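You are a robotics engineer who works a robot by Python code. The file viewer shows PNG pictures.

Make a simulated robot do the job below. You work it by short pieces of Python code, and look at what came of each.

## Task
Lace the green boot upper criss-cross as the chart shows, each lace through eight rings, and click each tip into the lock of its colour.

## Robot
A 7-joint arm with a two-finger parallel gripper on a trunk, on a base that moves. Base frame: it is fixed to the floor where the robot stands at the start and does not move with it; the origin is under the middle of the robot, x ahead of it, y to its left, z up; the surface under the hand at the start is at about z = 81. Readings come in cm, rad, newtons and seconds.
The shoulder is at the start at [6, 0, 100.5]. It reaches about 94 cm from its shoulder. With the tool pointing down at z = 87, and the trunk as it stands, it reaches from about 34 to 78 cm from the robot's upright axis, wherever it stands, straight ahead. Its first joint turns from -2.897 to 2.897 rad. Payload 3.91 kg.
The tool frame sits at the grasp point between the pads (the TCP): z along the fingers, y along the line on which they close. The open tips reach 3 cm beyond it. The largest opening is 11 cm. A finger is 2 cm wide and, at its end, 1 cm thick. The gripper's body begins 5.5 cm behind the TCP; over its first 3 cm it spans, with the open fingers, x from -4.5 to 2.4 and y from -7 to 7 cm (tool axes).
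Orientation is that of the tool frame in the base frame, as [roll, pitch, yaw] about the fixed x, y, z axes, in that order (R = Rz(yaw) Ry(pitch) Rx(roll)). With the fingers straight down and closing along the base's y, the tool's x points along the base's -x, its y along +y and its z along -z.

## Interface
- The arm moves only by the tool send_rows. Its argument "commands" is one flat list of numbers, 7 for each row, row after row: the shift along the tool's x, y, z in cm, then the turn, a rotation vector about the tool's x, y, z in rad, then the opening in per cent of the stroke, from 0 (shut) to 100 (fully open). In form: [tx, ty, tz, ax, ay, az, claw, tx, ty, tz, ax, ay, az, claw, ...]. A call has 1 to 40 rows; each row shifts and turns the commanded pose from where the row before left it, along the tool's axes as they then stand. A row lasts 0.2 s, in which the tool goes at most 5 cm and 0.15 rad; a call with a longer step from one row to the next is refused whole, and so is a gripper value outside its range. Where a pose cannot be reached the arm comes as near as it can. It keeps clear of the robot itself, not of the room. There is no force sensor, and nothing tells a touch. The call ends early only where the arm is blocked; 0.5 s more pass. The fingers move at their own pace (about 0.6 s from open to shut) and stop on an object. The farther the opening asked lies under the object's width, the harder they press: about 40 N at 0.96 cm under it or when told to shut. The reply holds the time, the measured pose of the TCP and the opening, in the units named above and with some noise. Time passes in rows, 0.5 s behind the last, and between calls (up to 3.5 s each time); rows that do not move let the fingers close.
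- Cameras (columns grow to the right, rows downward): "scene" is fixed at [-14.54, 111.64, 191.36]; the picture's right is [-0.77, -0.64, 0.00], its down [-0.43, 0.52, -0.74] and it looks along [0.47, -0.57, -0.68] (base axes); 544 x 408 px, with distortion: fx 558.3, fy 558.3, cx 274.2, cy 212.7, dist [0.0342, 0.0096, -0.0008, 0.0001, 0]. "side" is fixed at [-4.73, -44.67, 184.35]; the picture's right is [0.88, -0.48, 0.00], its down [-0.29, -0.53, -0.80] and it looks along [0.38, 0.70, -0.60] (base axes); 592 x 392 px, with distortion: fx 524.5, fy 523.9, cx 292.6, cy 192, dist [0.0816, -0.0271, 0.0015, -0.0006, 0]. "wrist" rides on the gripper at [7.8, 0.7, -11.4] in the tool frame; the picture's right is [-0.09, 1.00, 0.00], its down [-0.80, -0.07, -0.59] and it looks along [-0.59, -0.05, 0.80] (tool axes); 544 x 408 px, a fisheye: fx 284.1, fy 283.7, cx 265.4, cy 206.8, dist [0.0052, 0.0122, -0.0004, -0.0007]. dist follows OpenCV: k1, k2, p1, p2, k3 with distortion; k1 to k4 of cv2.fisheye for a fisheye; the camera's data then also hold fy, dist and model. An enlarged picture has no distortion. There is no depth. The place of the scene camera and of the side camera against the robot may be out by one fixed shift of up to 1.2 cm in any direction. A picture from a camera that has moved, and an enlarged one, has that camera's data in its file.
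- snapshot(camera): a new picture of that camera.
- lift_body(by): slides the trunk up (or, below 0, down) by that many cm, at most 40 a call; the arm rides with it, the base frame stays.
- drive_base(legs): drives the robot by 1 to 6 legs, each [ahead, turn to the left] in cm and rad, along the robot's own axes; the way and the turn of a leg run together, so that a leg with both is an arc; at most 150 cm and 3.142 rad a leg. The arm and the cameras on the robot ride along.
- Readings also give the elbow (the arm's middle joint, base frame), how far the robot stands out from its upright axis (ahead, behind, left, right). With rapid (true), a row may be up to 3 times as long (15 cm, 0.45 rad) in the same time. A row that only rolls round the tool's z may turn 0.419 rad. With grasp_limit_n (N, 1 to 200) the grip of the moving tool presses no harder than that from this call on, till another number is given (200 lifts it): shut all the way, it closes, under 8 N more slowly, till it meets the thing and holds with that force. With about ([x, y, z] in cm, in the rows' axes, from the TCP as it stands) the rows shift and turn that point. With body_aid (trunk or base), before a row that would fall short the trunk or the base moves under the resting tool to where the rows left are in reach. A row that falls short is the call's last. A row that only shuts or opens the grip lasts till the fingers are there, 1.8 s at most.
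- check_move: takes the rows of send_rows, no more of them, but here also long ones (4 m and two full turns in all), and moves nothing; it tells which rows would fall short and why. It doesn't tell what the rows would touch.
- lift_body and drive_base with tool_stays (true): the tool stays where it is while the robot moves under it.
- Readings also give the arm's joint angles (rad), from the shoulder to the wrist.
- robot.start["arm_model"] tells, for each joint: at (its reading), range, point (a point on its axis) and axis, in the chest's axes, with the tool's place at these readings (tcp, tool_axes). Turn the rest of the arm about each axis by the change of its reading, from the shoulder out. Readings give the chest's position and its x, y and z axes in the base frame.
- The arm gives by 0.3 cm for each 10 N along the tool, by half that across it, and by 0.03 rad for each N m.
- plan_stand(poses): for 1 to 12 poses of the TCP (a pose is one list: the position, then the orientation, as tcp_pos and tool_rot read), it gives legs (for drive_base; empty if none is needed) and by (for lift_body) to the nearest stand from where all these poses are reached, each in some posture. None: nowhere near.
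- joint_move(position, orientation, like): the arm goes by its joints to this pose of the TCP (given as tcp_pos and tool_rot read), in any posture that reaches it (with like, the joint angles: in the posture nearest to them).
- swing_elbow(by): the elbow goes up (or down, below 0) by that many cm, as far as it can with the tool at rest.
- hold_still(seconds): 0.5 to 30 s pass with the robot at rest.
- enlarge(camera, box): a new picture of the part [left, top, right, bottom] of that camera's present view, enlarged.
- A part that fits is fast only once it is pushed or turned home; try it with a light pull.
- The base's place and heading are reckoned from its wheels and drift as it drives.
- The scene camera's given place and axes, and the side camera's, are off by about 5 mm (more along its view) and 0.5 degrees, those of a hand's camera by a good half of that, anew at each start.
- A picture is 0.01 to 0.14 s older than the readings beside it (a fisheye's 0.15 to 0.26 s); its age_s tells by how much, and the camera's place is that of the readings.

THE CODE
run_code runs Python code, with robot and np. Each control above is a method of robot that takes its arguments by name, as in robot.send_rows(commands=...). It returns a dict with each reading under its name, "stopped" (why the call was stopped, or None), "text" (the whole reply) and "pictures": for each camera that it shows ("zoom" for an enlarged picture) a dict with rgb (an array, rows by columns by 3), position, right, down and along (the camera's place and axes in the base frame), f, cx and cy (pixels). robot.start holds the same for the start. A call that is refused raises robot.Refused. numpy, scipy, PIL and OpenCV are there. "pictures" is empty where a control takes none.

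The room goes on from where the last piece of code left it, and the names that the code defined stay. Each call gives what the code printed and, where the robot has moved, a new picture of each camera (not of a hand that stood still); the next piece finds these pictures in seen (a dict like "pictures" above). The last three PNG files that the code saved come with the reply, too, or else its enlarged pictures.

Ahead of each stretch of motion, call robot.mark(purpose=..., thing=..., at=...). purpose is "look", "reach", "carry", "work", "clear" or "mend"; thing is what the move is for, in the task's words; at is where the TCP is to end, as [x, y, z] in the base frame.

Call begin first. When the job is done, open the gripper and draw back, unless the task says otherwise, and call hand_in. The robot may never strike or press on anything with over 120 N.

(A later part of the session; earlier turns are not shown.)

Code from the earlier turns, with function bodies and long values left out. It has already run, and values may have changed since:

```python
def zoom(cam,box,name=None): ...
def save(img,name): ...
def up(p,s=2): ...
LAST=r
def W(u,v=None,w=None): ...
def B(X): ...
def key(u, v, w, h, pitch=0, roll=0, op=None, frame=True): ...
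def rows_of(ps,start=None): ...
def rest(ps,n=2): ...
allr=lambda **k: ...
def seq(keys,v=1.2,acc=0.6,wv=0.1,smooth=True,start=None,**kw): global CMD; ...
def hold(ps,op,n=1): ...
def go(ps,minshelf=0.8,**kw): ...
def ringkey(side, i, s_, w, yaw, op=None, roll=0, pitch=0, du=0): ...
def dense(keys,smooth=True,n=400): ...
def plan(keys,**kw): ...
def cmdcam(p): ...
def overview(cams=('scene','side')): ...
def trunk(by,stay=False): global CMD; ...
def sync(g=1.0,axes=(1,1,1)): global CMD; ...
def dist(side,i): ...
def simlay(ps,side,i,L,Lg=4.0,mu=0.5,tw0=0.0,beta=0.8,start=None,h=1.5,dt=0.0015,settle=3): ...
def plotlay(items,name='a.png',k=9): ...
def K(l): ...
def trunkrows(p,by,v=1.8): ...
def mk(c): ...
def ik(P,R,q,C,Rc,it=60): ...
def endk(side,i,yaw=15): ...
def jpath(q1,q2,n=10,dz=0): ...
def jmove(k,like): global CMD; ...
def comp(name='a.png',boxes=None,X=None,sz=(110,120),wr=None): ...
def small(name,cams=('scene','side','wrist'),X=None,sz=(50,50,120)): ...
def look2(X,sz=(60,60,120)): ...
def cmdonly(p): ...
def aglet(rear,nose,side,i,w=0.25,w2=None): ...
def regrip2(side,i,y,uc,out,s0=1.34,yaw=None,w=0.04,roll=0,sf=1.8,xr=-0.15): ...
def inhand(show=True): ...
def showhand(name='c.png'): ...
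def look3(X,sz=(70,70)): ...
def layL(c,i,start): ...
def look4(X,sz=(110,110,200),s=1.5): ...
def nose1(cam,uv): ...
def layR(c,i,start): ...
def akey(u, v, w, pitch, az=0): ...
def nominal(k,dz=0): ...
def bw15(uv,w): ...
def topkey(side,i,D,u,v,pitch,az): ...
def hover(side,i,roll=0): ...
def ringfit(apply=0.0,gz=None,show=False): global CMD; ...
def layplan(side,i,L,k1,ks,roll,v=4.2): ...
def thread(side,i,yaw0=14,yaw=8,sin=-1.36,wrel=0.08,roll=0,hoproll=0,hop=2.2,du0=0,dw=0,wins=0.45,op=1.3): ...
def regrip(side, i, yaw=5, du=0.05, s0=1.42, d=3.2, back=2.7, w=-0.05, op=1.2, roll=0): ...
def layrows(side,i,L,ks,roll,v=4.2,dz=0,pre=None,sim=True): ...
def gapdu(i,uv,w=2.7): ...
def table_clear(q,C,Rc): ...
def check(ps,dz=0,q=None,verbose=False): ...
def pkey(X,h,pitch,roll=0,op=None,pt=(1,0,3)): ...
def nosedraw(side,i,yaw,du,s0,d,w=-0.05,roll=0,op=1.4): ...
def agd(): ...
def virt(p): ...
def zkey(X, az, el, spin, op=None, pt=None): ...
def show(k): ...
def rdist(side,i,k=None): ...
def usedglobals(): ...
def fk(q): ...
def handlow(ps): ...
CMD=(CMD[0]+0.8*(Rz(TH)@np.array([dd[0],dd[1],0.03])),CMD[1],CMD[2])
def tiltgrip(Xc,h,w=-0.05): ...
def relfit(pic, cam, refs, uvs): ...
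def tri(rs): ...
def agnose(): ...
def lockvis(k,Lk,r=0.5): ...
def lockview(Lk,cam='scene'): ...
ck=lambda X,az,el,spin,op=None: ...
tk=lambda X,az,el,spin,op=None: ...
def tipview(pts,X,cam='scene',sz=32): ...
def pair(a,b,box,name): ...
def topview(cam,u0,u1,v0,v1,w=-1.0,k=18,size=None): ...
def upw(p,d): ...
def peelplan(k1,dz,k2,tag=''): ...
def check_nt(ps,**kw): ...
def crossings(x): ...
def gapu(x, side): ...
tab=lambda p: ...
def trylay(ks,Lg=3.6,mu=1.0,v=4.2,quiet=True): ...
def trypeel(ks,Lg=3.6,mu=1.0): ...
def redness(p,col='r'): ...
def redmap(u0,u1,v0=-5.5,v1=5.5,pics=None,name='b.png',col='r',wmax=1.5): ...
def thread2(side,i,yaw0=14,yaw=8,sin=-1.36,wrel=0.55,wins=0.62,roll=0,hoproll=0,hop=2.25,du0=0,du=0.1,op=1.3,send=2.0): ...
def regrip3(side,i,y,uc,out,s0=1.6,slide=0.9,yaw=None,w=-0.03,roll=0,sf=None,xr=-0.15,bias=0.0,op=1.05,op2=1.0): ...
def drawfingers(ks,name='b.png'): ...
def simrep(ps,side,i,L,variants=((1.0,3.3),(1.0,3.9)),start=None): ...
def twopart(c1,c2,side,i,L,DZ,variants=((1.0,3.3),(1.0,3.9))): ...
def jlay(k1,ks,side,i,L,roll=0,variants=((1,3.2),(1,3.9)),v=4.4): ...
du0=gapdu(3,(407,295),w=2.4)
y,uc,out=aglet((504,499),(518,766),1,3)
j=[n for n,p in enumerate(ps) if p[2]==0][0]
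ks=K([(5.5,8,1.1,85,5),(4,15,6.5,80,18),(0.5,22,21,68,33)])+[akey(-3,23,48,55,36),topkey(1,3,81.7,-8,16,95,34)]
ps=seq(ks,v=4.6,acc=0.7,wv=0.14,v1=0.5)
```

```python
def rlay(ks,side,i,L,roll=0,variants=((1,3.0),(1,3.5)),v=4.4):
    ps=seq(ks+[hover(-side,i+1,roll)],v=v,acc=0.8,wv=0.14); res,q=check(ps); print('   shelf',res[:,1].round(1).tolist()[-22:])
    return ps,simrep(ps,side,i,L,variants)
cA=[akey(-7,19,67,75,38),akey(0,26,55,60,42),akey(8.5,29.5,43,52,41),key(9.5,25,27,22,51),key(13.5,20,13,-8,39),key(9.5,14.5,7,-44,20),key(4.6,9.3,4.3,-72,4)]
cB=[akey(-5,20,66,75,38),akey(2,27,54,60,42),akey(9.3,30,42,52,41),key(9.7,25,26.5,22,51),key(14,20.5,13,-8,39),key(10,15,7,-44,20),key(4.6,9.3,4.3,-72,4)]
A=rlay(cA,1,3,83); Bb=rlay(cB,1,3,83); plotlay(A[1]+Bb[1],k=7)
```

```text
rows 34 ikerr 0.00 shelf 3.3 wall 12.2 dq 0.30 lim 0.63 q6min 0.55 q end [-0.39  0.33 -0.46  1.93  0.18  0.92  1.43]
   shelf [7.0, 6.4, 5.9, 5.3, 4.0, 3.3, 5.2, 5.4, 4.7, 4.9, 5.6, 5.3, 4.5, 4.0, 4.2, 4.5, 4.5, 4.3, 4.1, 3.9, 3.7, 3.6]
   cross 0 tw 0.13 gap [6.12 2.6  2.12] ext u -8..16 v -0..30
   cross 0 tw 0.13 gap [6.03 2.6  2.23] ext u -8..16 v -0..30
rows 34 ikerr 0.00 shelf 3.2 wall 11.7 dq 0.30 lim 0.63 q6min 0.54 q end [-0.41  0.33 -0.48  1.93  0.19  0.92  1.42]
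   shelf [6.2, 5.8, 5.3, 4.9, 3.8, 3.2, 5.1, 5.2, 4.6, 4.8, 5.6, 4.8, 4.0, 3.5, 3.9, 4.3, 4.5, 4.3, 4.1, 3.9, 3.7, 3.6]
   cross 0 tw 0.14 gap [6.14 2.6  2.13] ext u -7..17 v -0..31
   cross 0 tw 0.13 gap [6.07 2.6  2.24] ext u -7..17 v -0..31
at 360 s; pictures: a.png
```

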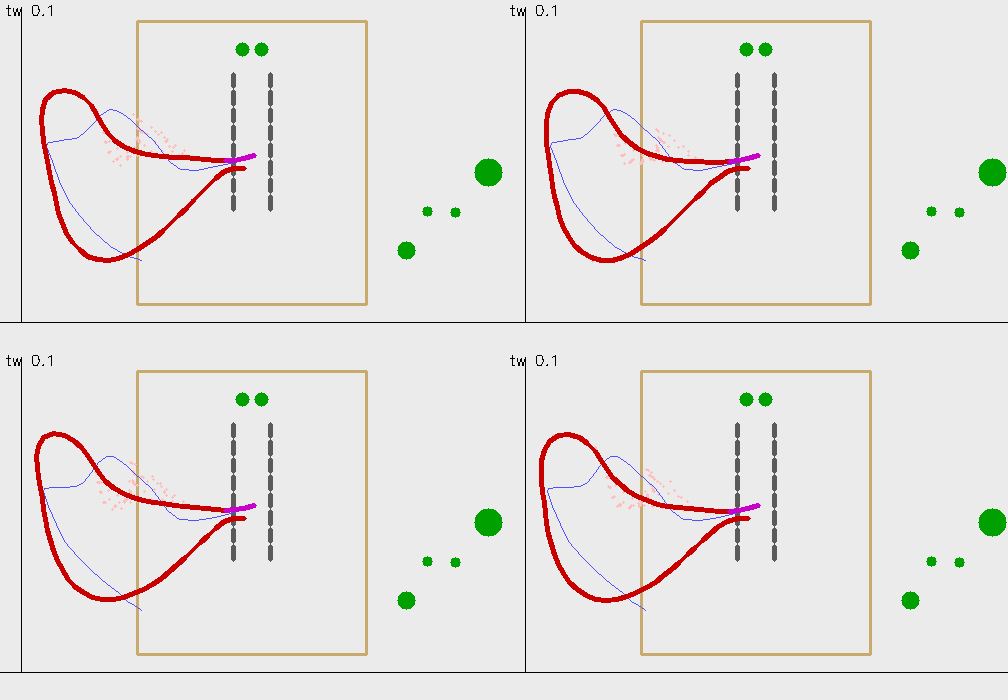

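```python
ps=A[0]
robot.mark(purpose='carry',thing='yellow lace tip to the right ring 4, laying the slack on the left',at=[float(x) for x in ps[-1][0]])
go(rest(ps,2),minshelf=2.5)
look4(W(6.5,1.0,1.5),(80,80,170)); ringfit(apply=0.8)
```

```text
rows 36 ikerr 0.00 shelf 3.3 wall 12.2 dq 0.30 lim 0.63 q6min 0.55 q end [-0.39  0.33 -0.46  1.93  0.18  0.92  1.43]
t 367.7 stop None tipB [6.19 1.26 2.55] err [-0.12  0.12 -0.05] rd [0.12 0.12 0.  ] rot err [0.001, -0.004, 0.0] w 0.43 q [-0.41  0.33 -0.49  1.93  0.18  0.92  1.43] chest z 90.59 shelf [ 3.6 13.3]
hand offset [ 0.06  0.17 -0.09] score 0.67 n 167 readings [ 0.    0.12 -0.02]
at 368 s; pictures: scene, wrist, side, a.png, c.png
```

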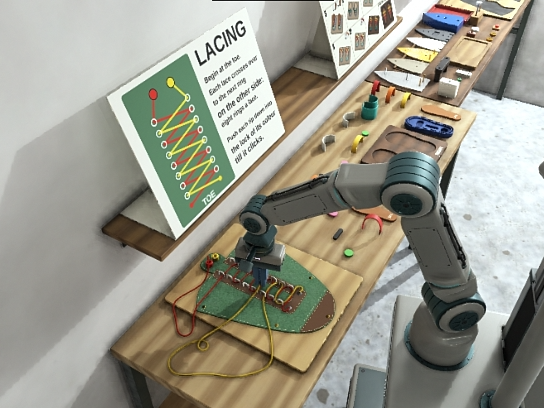

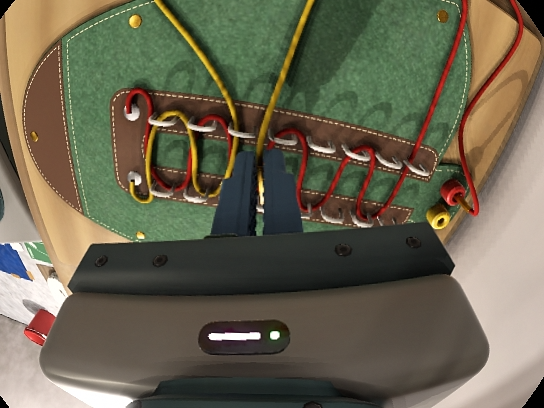

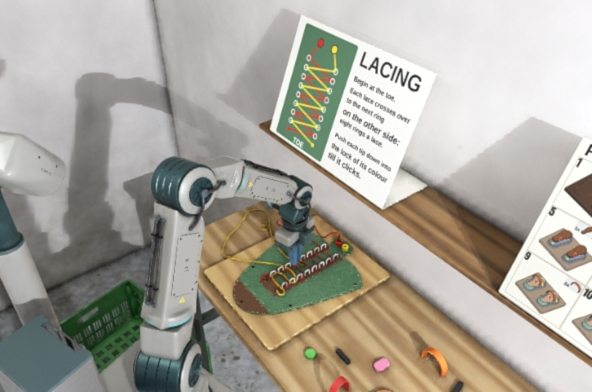

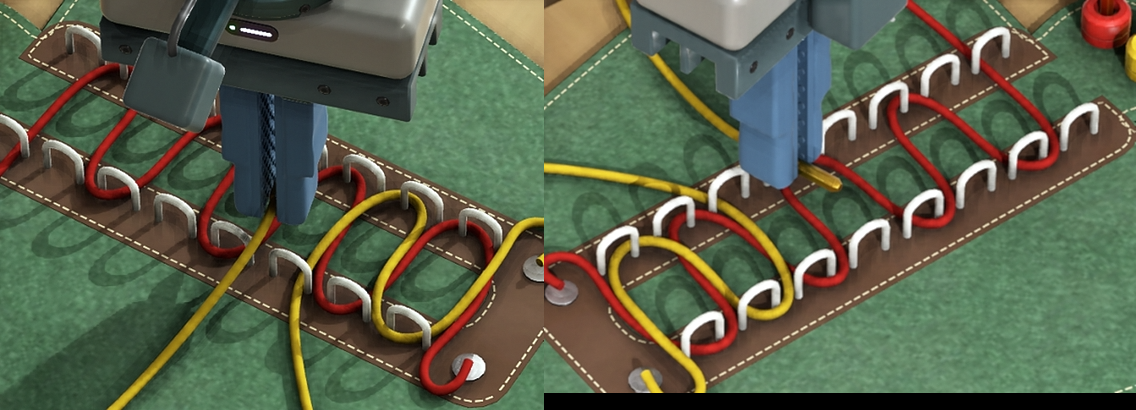

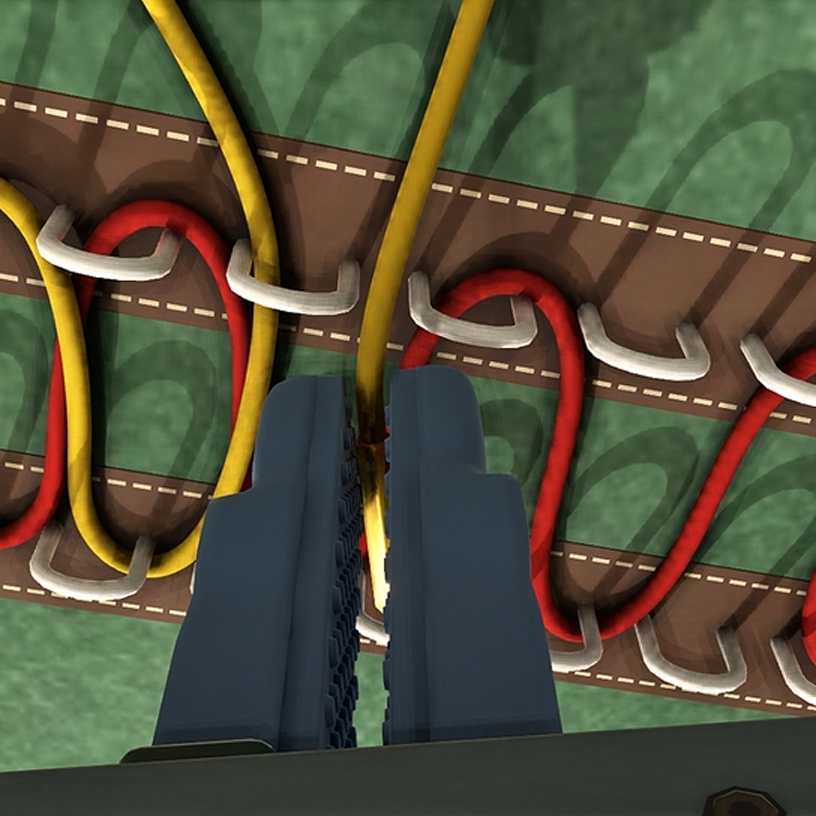

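```python
z=zoom('scene',[160,300,280,390],'sc'); save(up(z),'a.png'); z=zoom('side',[215,185,305,260],'sd'); save(up(z),'b.png')
du0=gapdu(4,(380,305),w=2.5); nose1('side',(838,187))
```

```text
lace at [6.11 3.15 2.5 ] du0 -0.15
tool [-2.6   0.    2.85] boot [ 7.08 -1.2   2.71]
at 368 s; pictures: a.png, b.png
```

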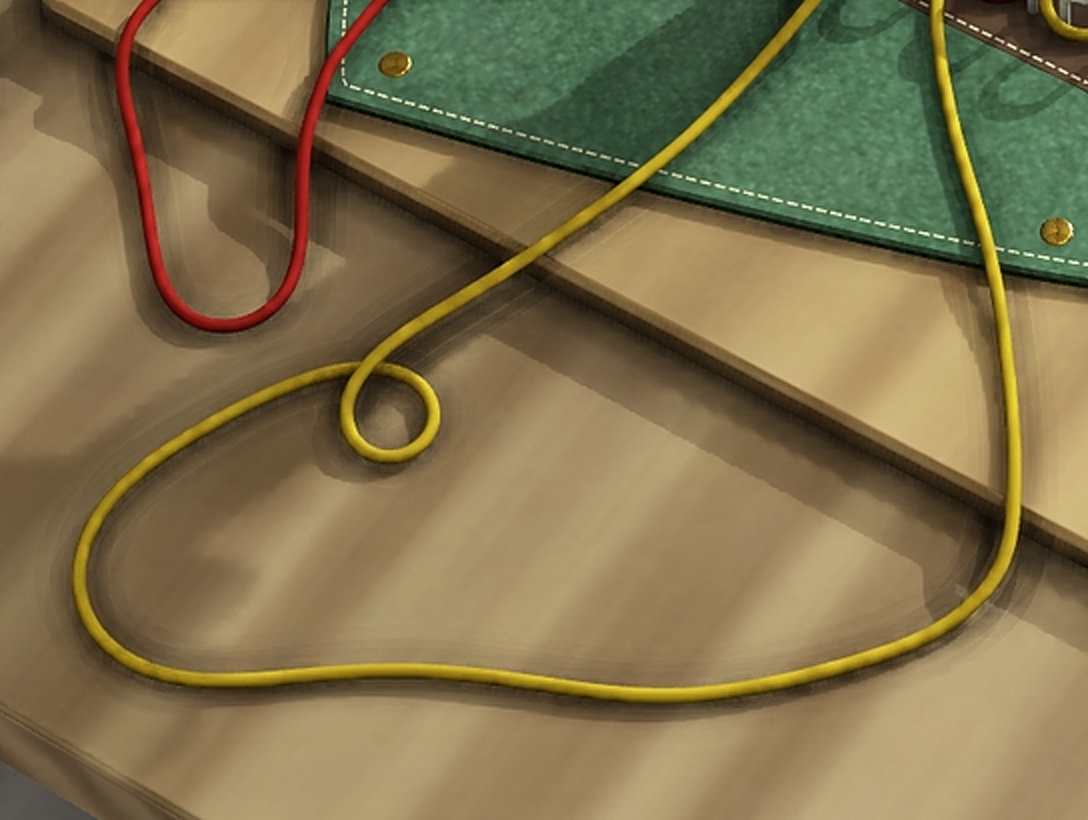

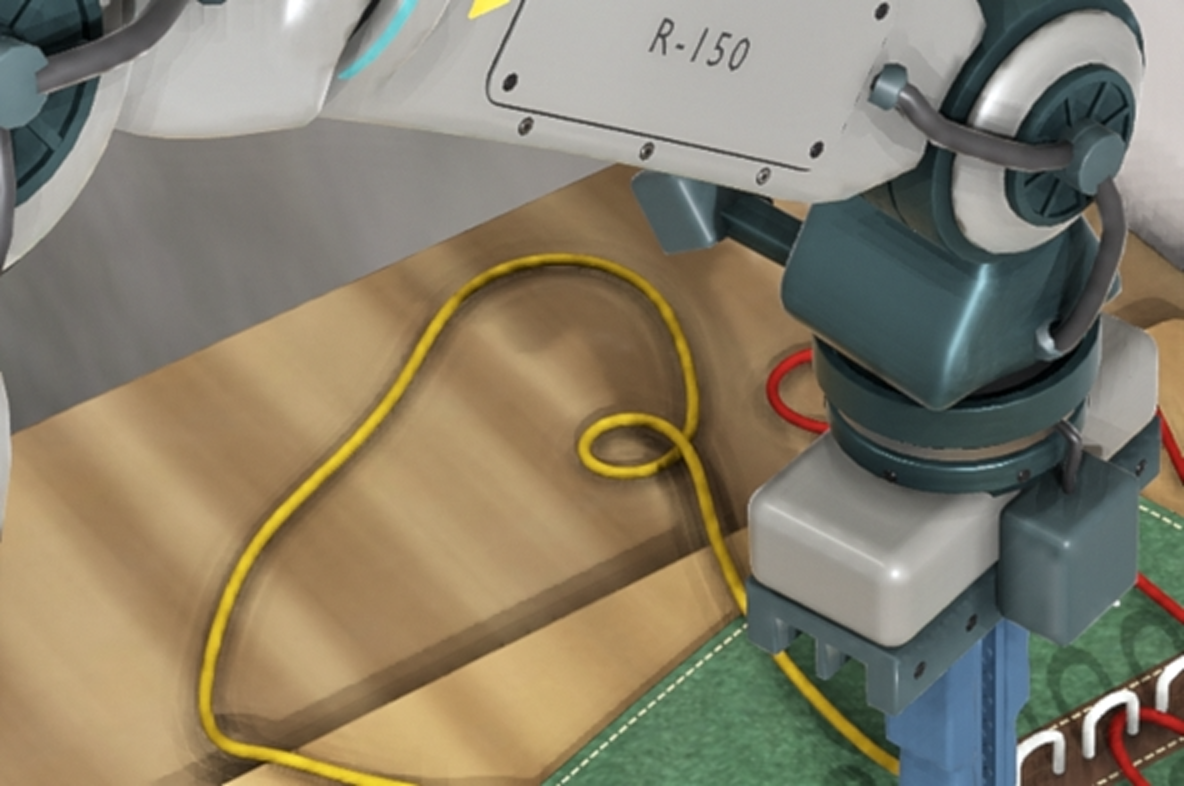

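```python
ps=thread2(-1,4,yaw0=14,yaw=7,sin=-1.33,wrel=0.56,wins=0.66,du=0.1,du0=du0+0.05,send=1.6)
robot.mark(purpose='work',thing='yellow lace tip through the right ring 4',at=[float(x) for x in ringkey(-1,4,-1.35,0.56,7,du=0.1)[0]])
go(ps,minshelf=1.5)
look4(W(7.5,-2.2,0.5),(70,70,160),s=2)
```

```text
rows 15 ikerr 0.00 shelf 3.1 wall 12.5 dq 0.03 lim 0.62 q6min 0.88 q end [-0.34  0.35 -0.55  1.93  0.23  0.92  1.48]
t 371.6 stop None tipB [ 7.58 -4.22  2.25] err [-0.11 -0.03  0.1 ] rd [-0.03  0.    0.1 ] rot err [0.002, -0.0, -0.0] w 1.28 q [-0.33  0.34 -0.55  1.94  0.22  0.92  1.47] chest z 90.59 shelf [ 3.1 12.6]
at 372 s; pictures: scene, wrist, side, a.png, c.png
```

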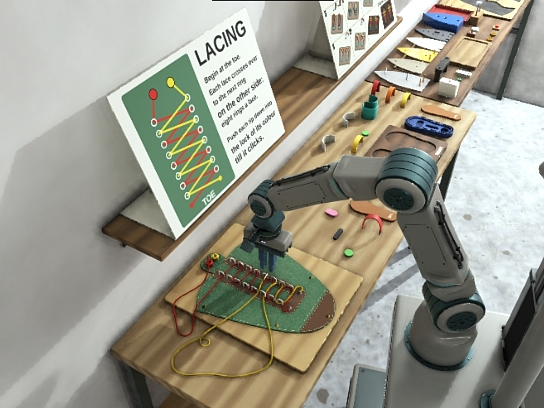

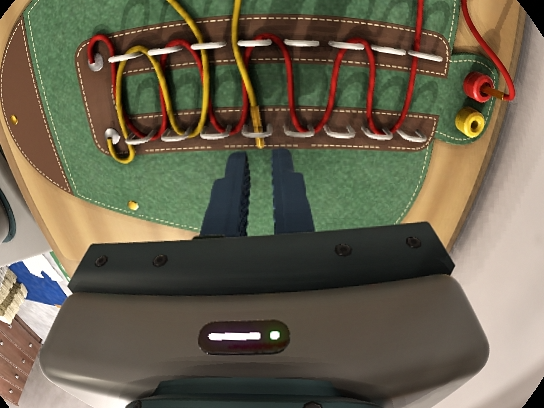

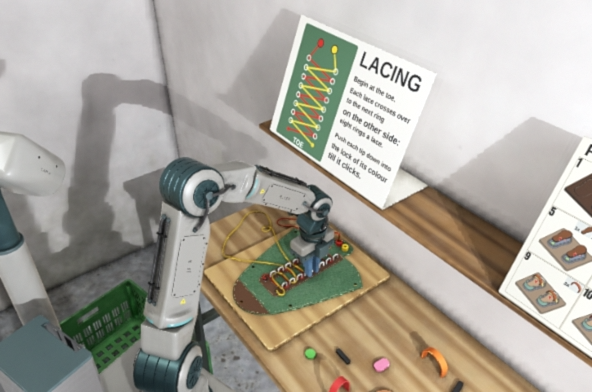

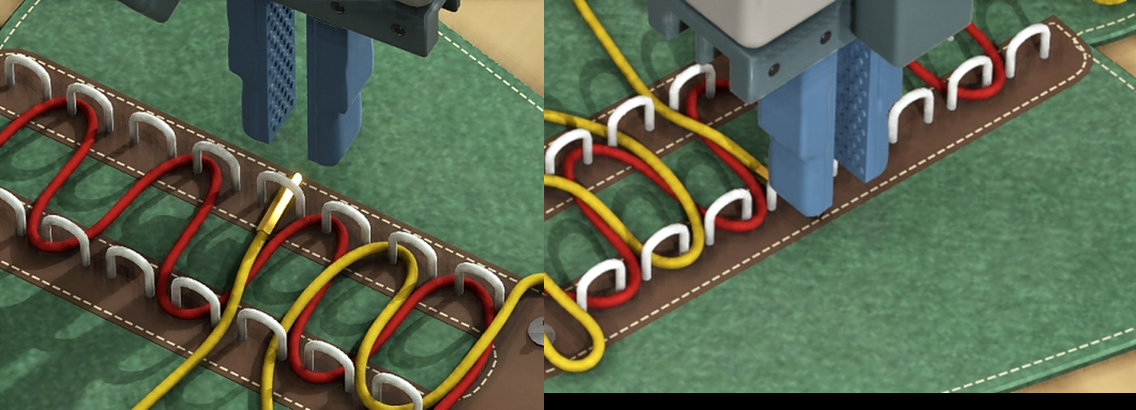

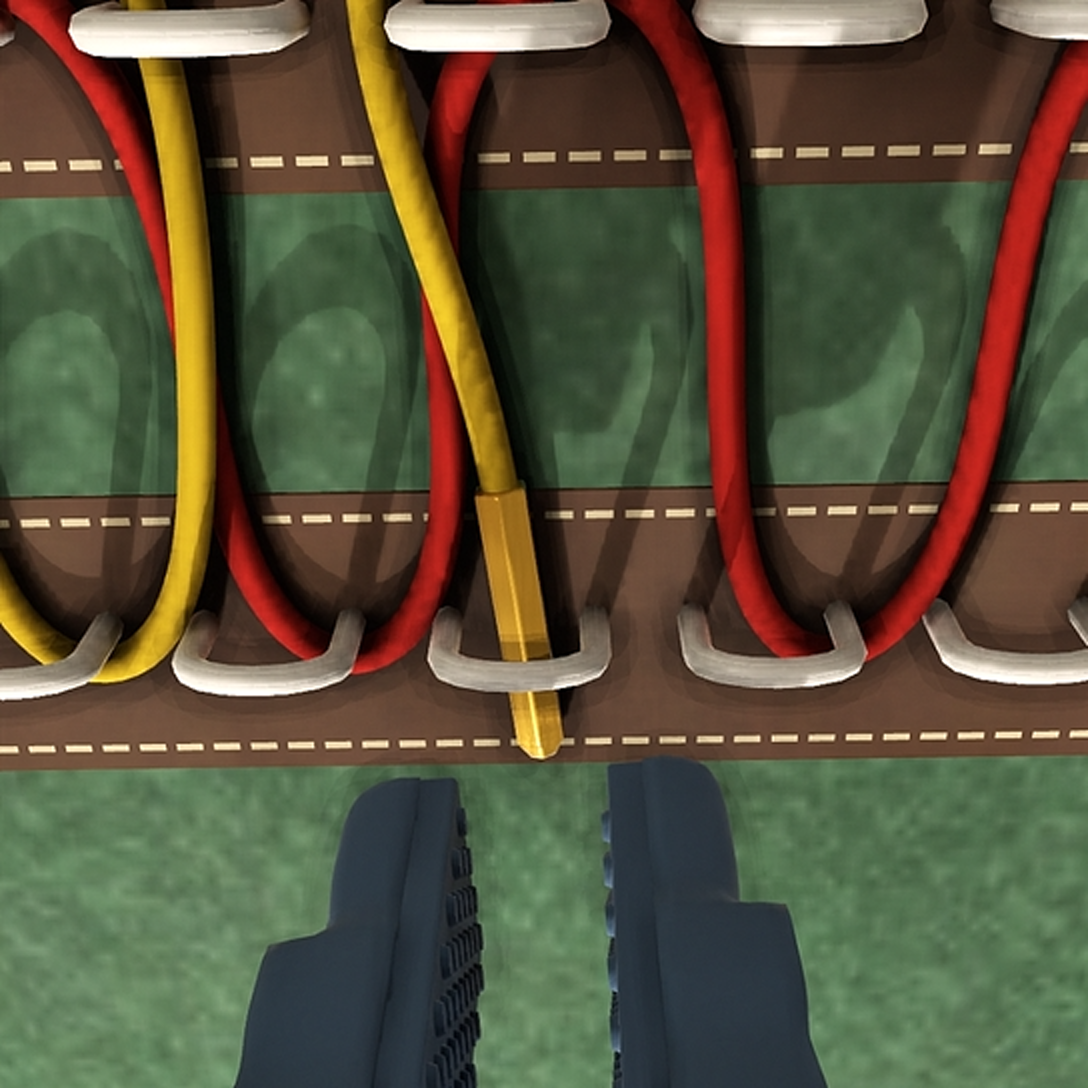

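```python
ringfit(apply=0.8); y,uc,out=aglet((500,492),(543,756),-1,4)
ps=regrip3(-1,4,y,uc,out,s0=1.39,slide=0,sf=1.8,xr=-0.42,op=1.1,yaw=min(y,4),w=-0.09)
assert out>1.15
robot.mark(purpose='work',thing='yellow lace tip: draw it out of the right ring 4',at=[float(x) for x in ps[-1][0]])
go(ps,minshelf=1.5); showhand()
z=zoom('scene',[160,290,280,380],'sc'); save(up(z),'a.png')
```

```text
hand offset [-0.   -0.02 -0.01] score 0.84 n 273 readings [-0.07 -0.01  0.1 ]
rear [ 7.36 -1.23  0.25] nose [ 7.7  -3.98  0.25] len 2.77 yaw 7.1 du 0.05 out 1.39
rows 19 ikerr 0.00 shelf 3.5 wall 12.3 dq 0.03 lim 0.60 q6min 0.86 q end [-0.32  0.38 -0.53  1.96  0.25  0.86  1.45]
t 376.8 stop None tipB [ 7.59 -4.4   0.11] err [-0.12 -0.    0.19] rd [0.02 0.07 0.14] rot err [-0.002, -0.003, 0.001] w 0.43 q [-0.32  0.38 -0.53  1.96  0.25  0.87  1.45] chest z 90.59 shelf [ 4.5 12.5]
at 377 s; pictures: scene, wrist, side, c.png, a.png
```

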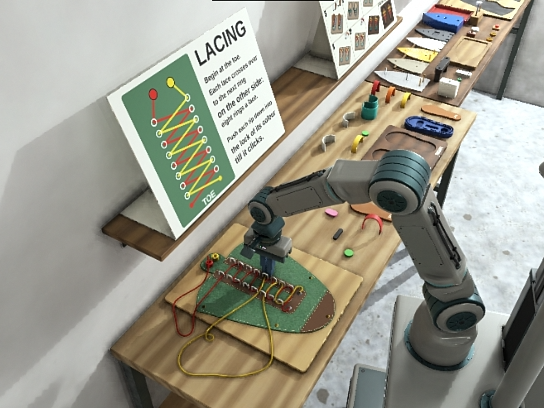

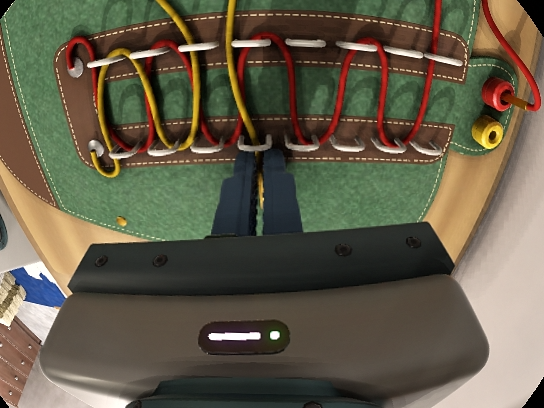

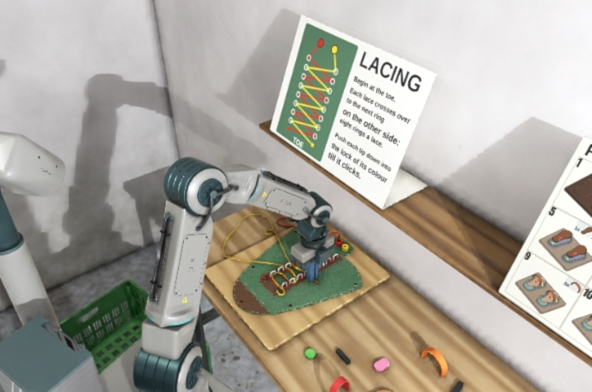

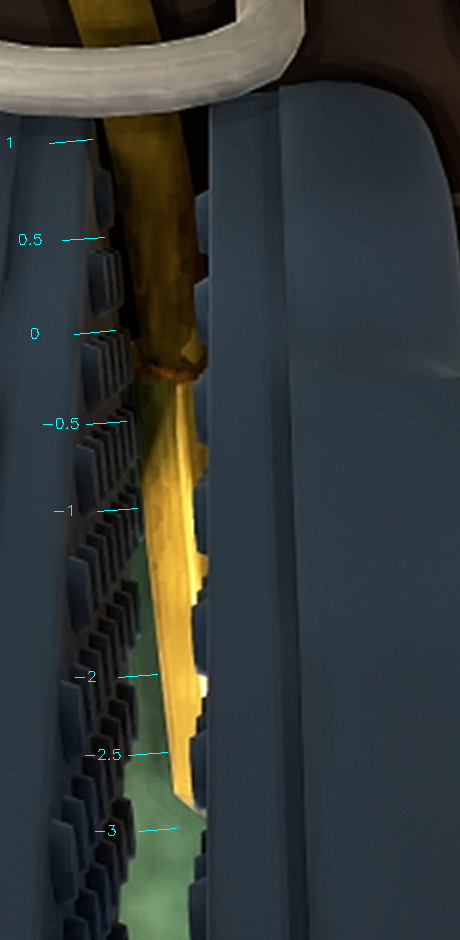

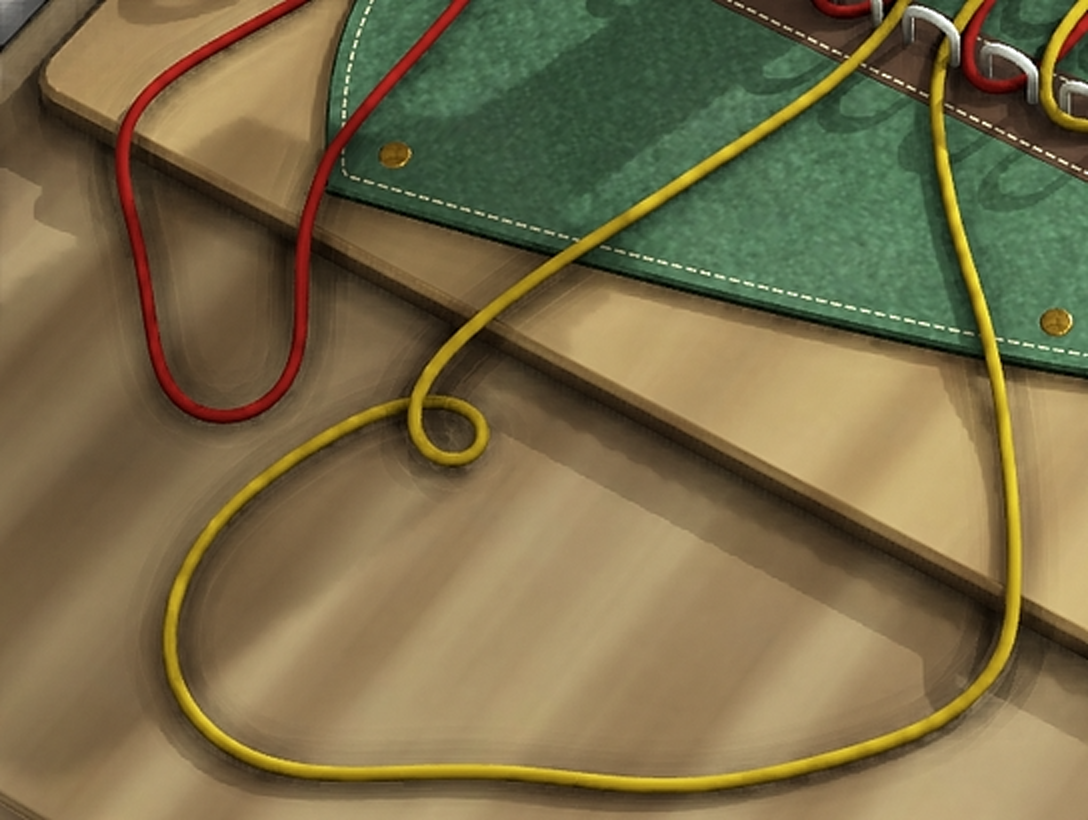

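```python
ks=K([(7.8,-8,1.1,-85,5),(6.5,-13,4,-77,13),(5,-16.5,9,-66,22)])
ps=seq(ks,v=4.6,acc=1.2,wv=0.14,v1=1.5)
robot.mark(purpose='work',thing='yellow lace: pull it through the right ring 4',at=[float(x) for x in topkey(-1,4,74.5,-6,-9,98,0)[0]])
go(ps,minshelf=2); print(dist(-1,4))
z=zoom('scene',[180,265,300,355],'sc'); save(up(z),'a.png'); z=zoom('side',[235,215,335,290],'sd'); save(up(z),'b.png')
```

```text
rows 7 ikerr 0.00 shelf 3.6 wall 12.4 dq 0.14 lim 0.49 q6min 0.86 q end [-0.47  0.1  -0.71  2.08 -0.38  0.89  1.44]
t 378.7 stop None tipB [  4.98 -16.57   9.18] err [-0.01 -0.07  0.18] rd [0.04 0.05 0.05] rot err [0.001, 0.001, 0.001] w 0.43 q [-0.45  0.1  -0.7   2.07 -0.38  0.89  1.44] chest z 90.59 shelf [ 5.9 15.6]
16.128182409173842
at 379 s; pictures: scene, wrist, side, a.png, b.png
```

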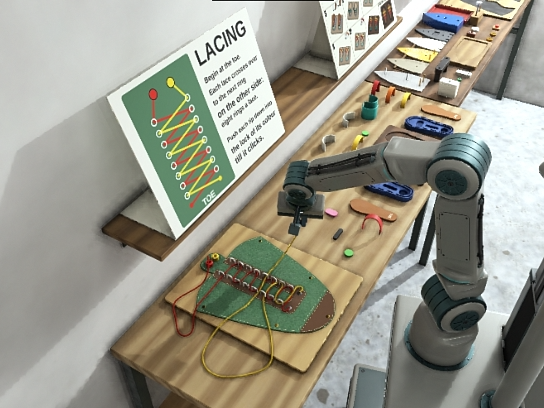

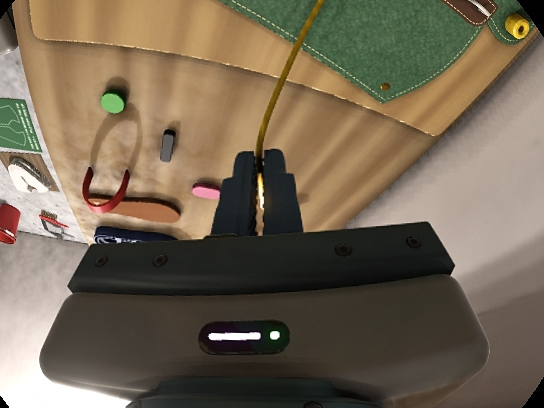

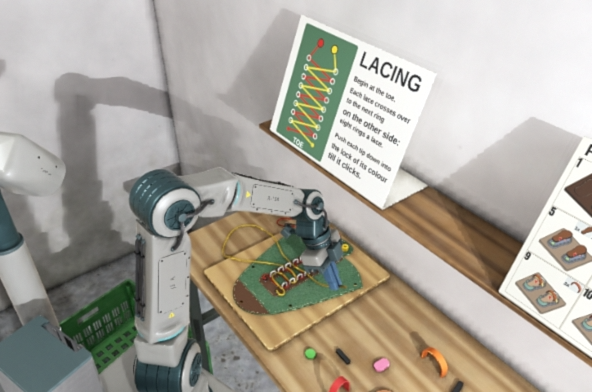

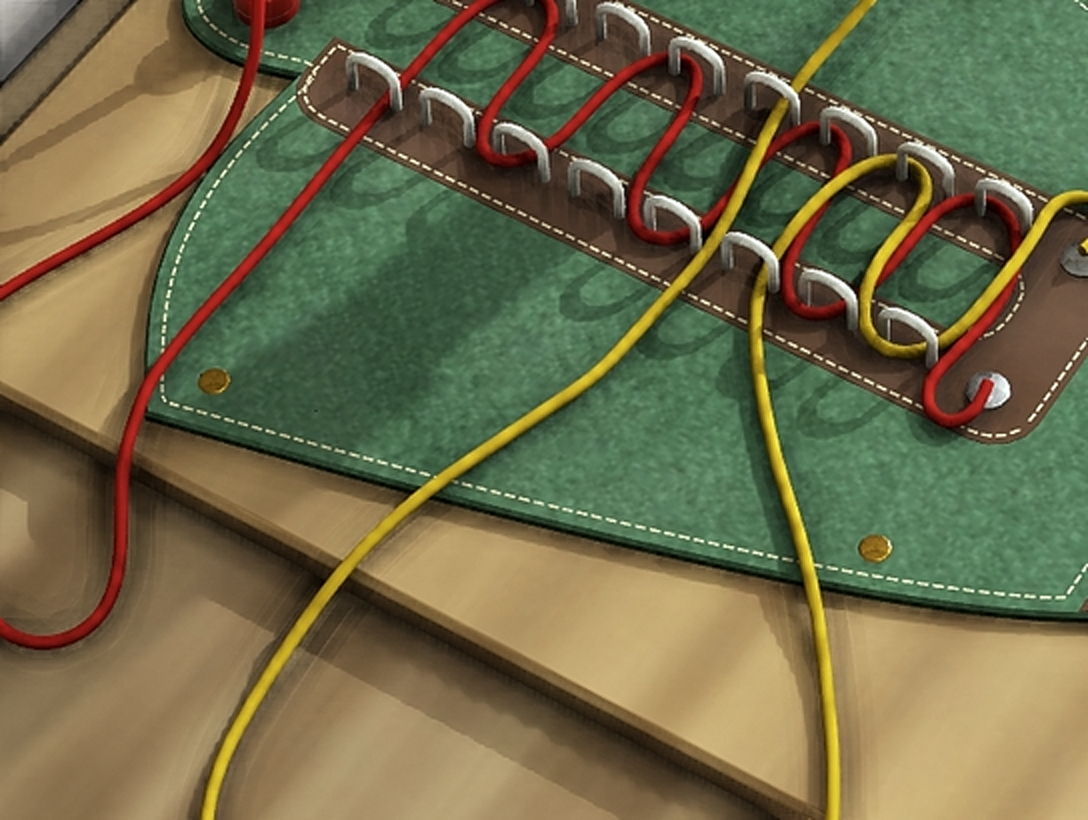

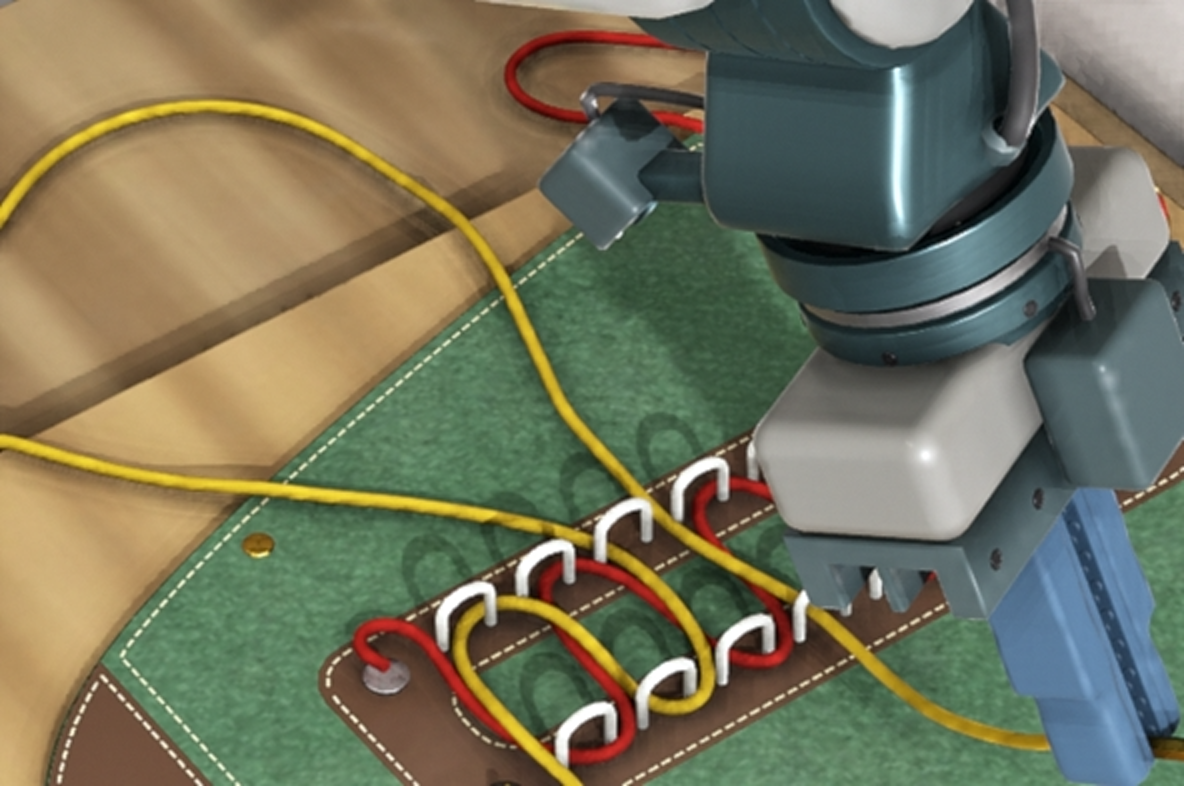

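```python
ks=K([(3,-19,19,-48,33)])+[akey(0,-17,42,58,0),akey(-4,-11,60,85,0),topkey(-1,4,74.6,-7.5,-7,108,0)]
ps=seq(ks,v=4.6,acc=1.0,wv=0.14,v0=1.5,v1=0.5); res,q=check(ps); print(robot.check_move(commands=rows_of(ps))['text'][:300])
go(rest(ps,1),minshelf=2); print(dist(-1,4),B(CMD[0]+3*CMD[1][:,2])); look3(W(5,0,0.5),(70,70))
```

```text
rows 18 ikerr 0.00 shelf 4.4 wall 16.3 dq 0.12 lim 0.46 q6min 0.67 q end [-0.79 -0.66 -0.17  1.52 -1.28  0.67  0.83]
every row is in reach
rows 19 ikerr 0.00 shelf 4.4 wall 16.3 dq 0.12 lim 0.46 q6min 0.67 q end [-0.79 -0.66 -0.17  1.52 -1.28  0.67  0.83]
t 383.0 stop None tipB [-7.42 -6.98 74.29] err [0.07 0.03 0.05] rd [0.08 0.09 0.09] rot err [0.003, 0.003, 0.0] w 0.43 q [-0.82 -0.66 -0.17  1.51 -1.3   0.69  0.82] chest z 90.41 shelf [36.9 40.5]
74.57458631085589 [-7.5  -7.   74.25]
at 384 s; pictures: scene, wrist, side, a.png
```

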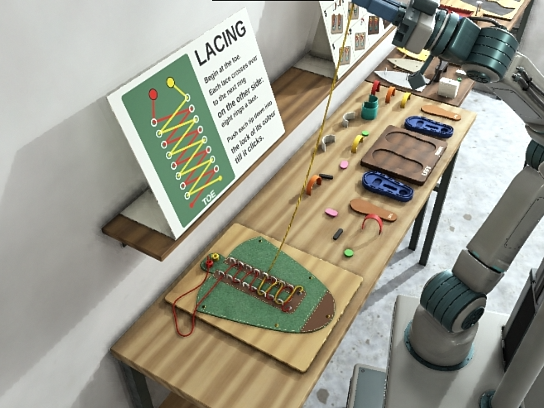

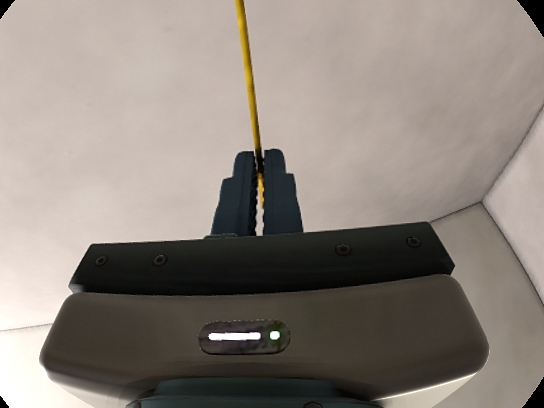

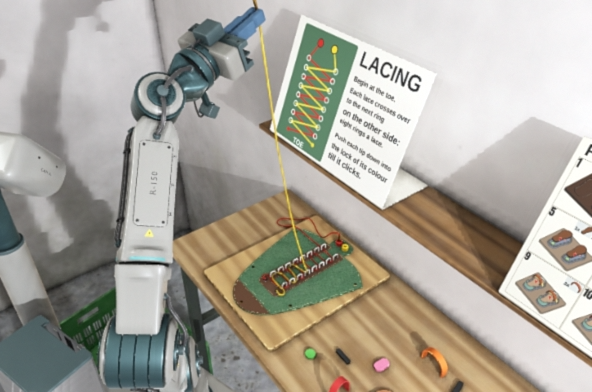

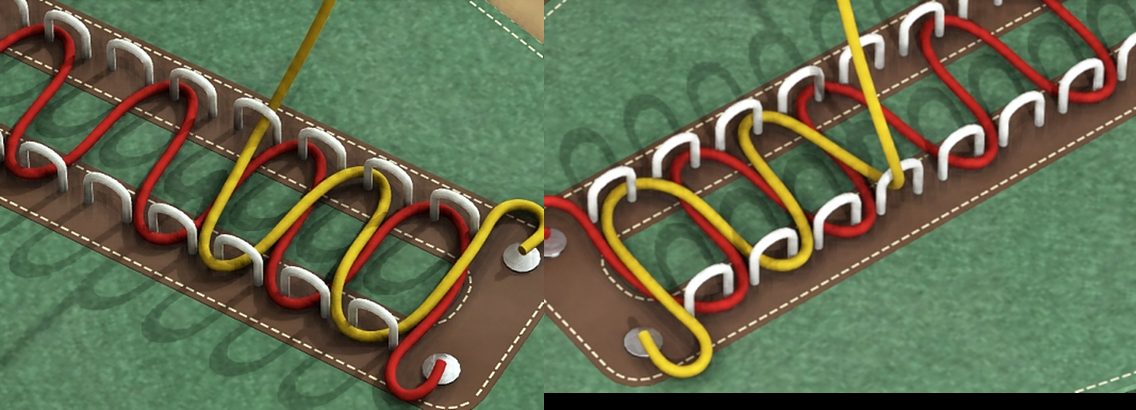

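```python
DZ=-18.5
for k in (topkey(1,5,67.7,-6,15,105,33),topkey(1,5,67.7,-4,20,100,35),topkey(-1,6,60.7,-3,-9,95,0)): print(B(k[0]+3*k[1][:,2]),nominal(k,DZ))
def tjlay(k1,ks,side,i,L,roll=0,variants=((1,2.9),(1,3.4)),v=4.4):
    pt=[upw(CMD,DZ*t) for t in np.r_[np.linspace(0,1,14),1,1]]
    q1=nominal(k1,DZ); pj,cl=jpath(np.array(LAST['joint angles']),q1,dz=DZ); print('jm',q1,[B(p+3*r[:,2]).round(0).tolist() for p,r,o in pj[1::3]])
    ps=seq(ks+[hover(-side,i+1,roll)],v=v,acc=0.8,wv=0.14,start=pj[-1]); res,q=check(ps,q=q1,dz=DZ); print('   shelf',res[:,1].round(1).tolist()[-20:])
    return q1,simrep(pt+pj+[pj[-1]]*2+ps,side,i,L,variants)
kA=akey(-1,-15,47,66,0); cA=[akey(8,-21,37,54,-5),key(10,-20.5,25,-2,56),key(16,-18.5,12,22,46),key(13,-13,6.5,50,20,-5),key(7.3,-8.8,4.3,72,4,-4)]
kB=akey(0,-14,47,66,0); cB=[akey(8.5,-19,37,54,-4),key(10,-18.5,25,-2,56),key(17,-16.5,11,22,46),key(13.5,-12.5,6.5,50,20,-5),key(7.3,-8.8,4.3,72,4,-4)]
A=tjlay(kA,cA,-1,4,76,roll=4); Bb=tjlay(kB,cB,-1,4,76,roll=4); plotlay(A[1]+Bb[1],k=7)
```

```text
[-6.   15.   65.91] [-0.28 -0.06  0.    0.66  0.4   0.74 -0.23]
[-4.   20.   65.21] None
[-3.   -9.   59.64] [ 0.3  -0.33  0.    1.    0.18  0.82 -0.11]
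jm [ 0.3  -0.28  0.    1.02 -0.13  1.25  0.1 ] [[-7.0, -8.0, 55.0], [-4.0, -12.0, 52.0], [-2.0, -14.0, 48.0]]
rows 24 ikerr 0.00 shelf 2.3 wall 9.0 dq 0.23 lim 0.65 q6min 0.77 q end [-0.23  0.17 -0.32  1.56  0.02  1.36 -1.08]
   shelf [12.2, 9.6, 8.7, 7.7, 5.3, 3.9, 4.2, 4.9, 5.5, 4.6, 3.5, 2.5, 2.3, 3.3, 4.2, 4.1, 3.7, 3.2, 2.9, 2.7]
   cross 0 tw -0.36 gap [ 8.92 -2.6   2.1 ] ext u -12..16 v -22..0
   cross 0 tw -0.37 gap [ 8.84 -2.6   2.23] ext u -12..16 v -22..0
jm [ 0.3  -0.26  0.    1.01 -0.09  1.24  0.07] [[-7.0, -8.0, 55.0], [-4.0, -12.0, 52.0], [-1.0, -13.0, 48.0]]
rows 24 ikerr 0.00 shelf 2.0 wall 8.5 dq 0.23 lim 0.65 q6min 0.74 q end [-0.2   0.17 -0.29  1.56  0.02  1.36 -1.08]
   shelf [11.5, 9.6, 8.6, 7.4, 4.8, 4.5, 4.3, 5.8, 5.1, 3.9, 2.9, 2.0, 2.0, 3.1, 4.2, 4.1, 3.7, 3.2, 2.9, 2.7]
   cross 0 tw -0.37 gap [ 8.97 -2.6   2.08] ext u -12..18 v -20..0
   cross 0 tw -0.38 gap [ 8.93 -2.6   2.21] ext u -12..18 v -20..0
at 384 s; pictures: a.png
```

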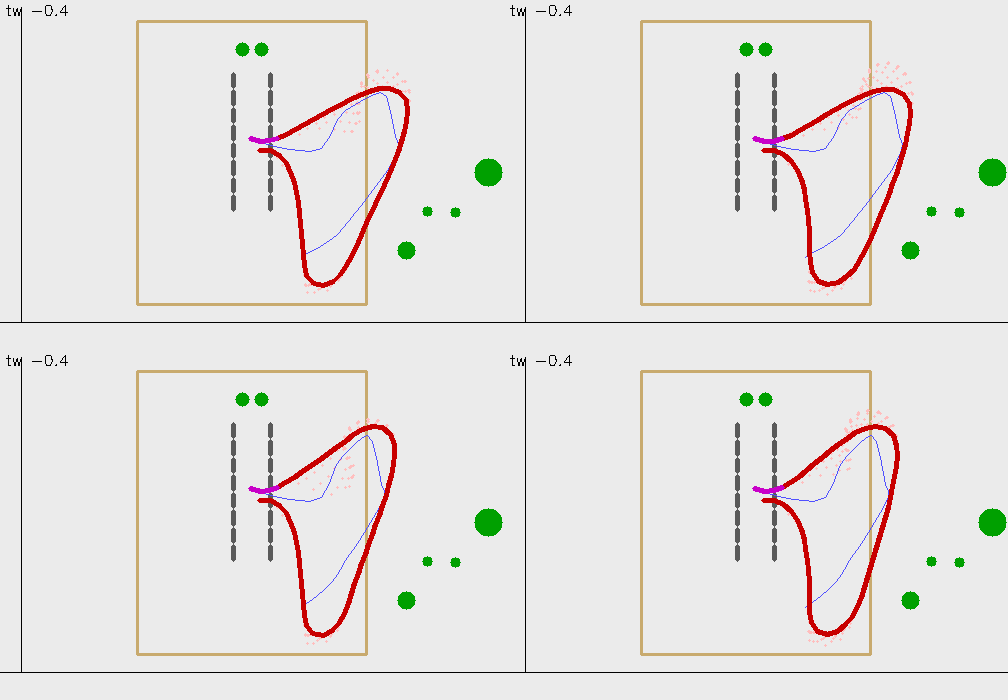

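```python
kA=akey(-0.5,-14.5,47,66,0); cA=[akey(8.2,-20,37,54,-5),key(10,-19.5,25,-2,56),key(16,-17.5,11,22,46),key(12.7,-12.7,6.2,50,20,-7),key(7.1,-8.8,4.3,72,4,-5),hover(1,5,5)]
robot.mark(purpose='carry',thing='yellow lace tip to the left ring 5, laying the slack on the right',at=[float(x) for x in cA[-1][0]])
trunk(DZ); sync(1.0,(0,0,1)); jmove(kA,nominal(kA))
go(rest(seq(cA,v=4.4,acc=0.8,wv=0.14),2),minshelf=2.2)
look4(W(9,-1.0,1.5),(80,80,170)); ringfit(apply=0.8)
```

```text
t 386.5 stop None tipB [-7.49 -6.9  55.87] err [0.01 0.11 0.04] rd [-0.04  0.06  0.09] rot err [0.001, 0.003, -0.001] w 0.43 q [-0.83 -0.66 -0.17  1.51 -1.3   0.7   0.82] chest z 72.0 shelf [31.2 40.4]
t 390.8 stop None tipB [ -0.44 -14.55  47.  ] err [ 0.05 -0.05 -0.01] rd [-0.01  0.05  0.08] rot err [0.001, -0.004, 0.003] w 0.43 q [ 0.29 -0.27 -0.    1.02 -0.12  1.24  0.09] chest z 72.0 shelf [24.8 32.9]
rows 26 ikerr 0.00 shelf 3.0 wall 9.6 dq 0.24 lim 0.67 q6min 0.75 q end [-0.24  0.16 -0.33  1.58  0.01  1.34 -1.07]
t 396.7 stop None tipB [ 8.85 -1.05  2.67] err [0.04 0.09 0.07] rd [-0.02  0.24 -0.02] rot err [-0.002, -0.004, -0.002] w 0.43 q [-0.21  0.16 -0.29  1.57  0.01  1.34 -1.07] chest z 72.01 shelf [ 2.8 11.3]
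hand offset [ 0.07  0.12 -0.02] score 0.90 n 164 readings [0.01 0.17 0.03]
at 397 s; pictures: scene, wrist, side, a.png, c.png
```

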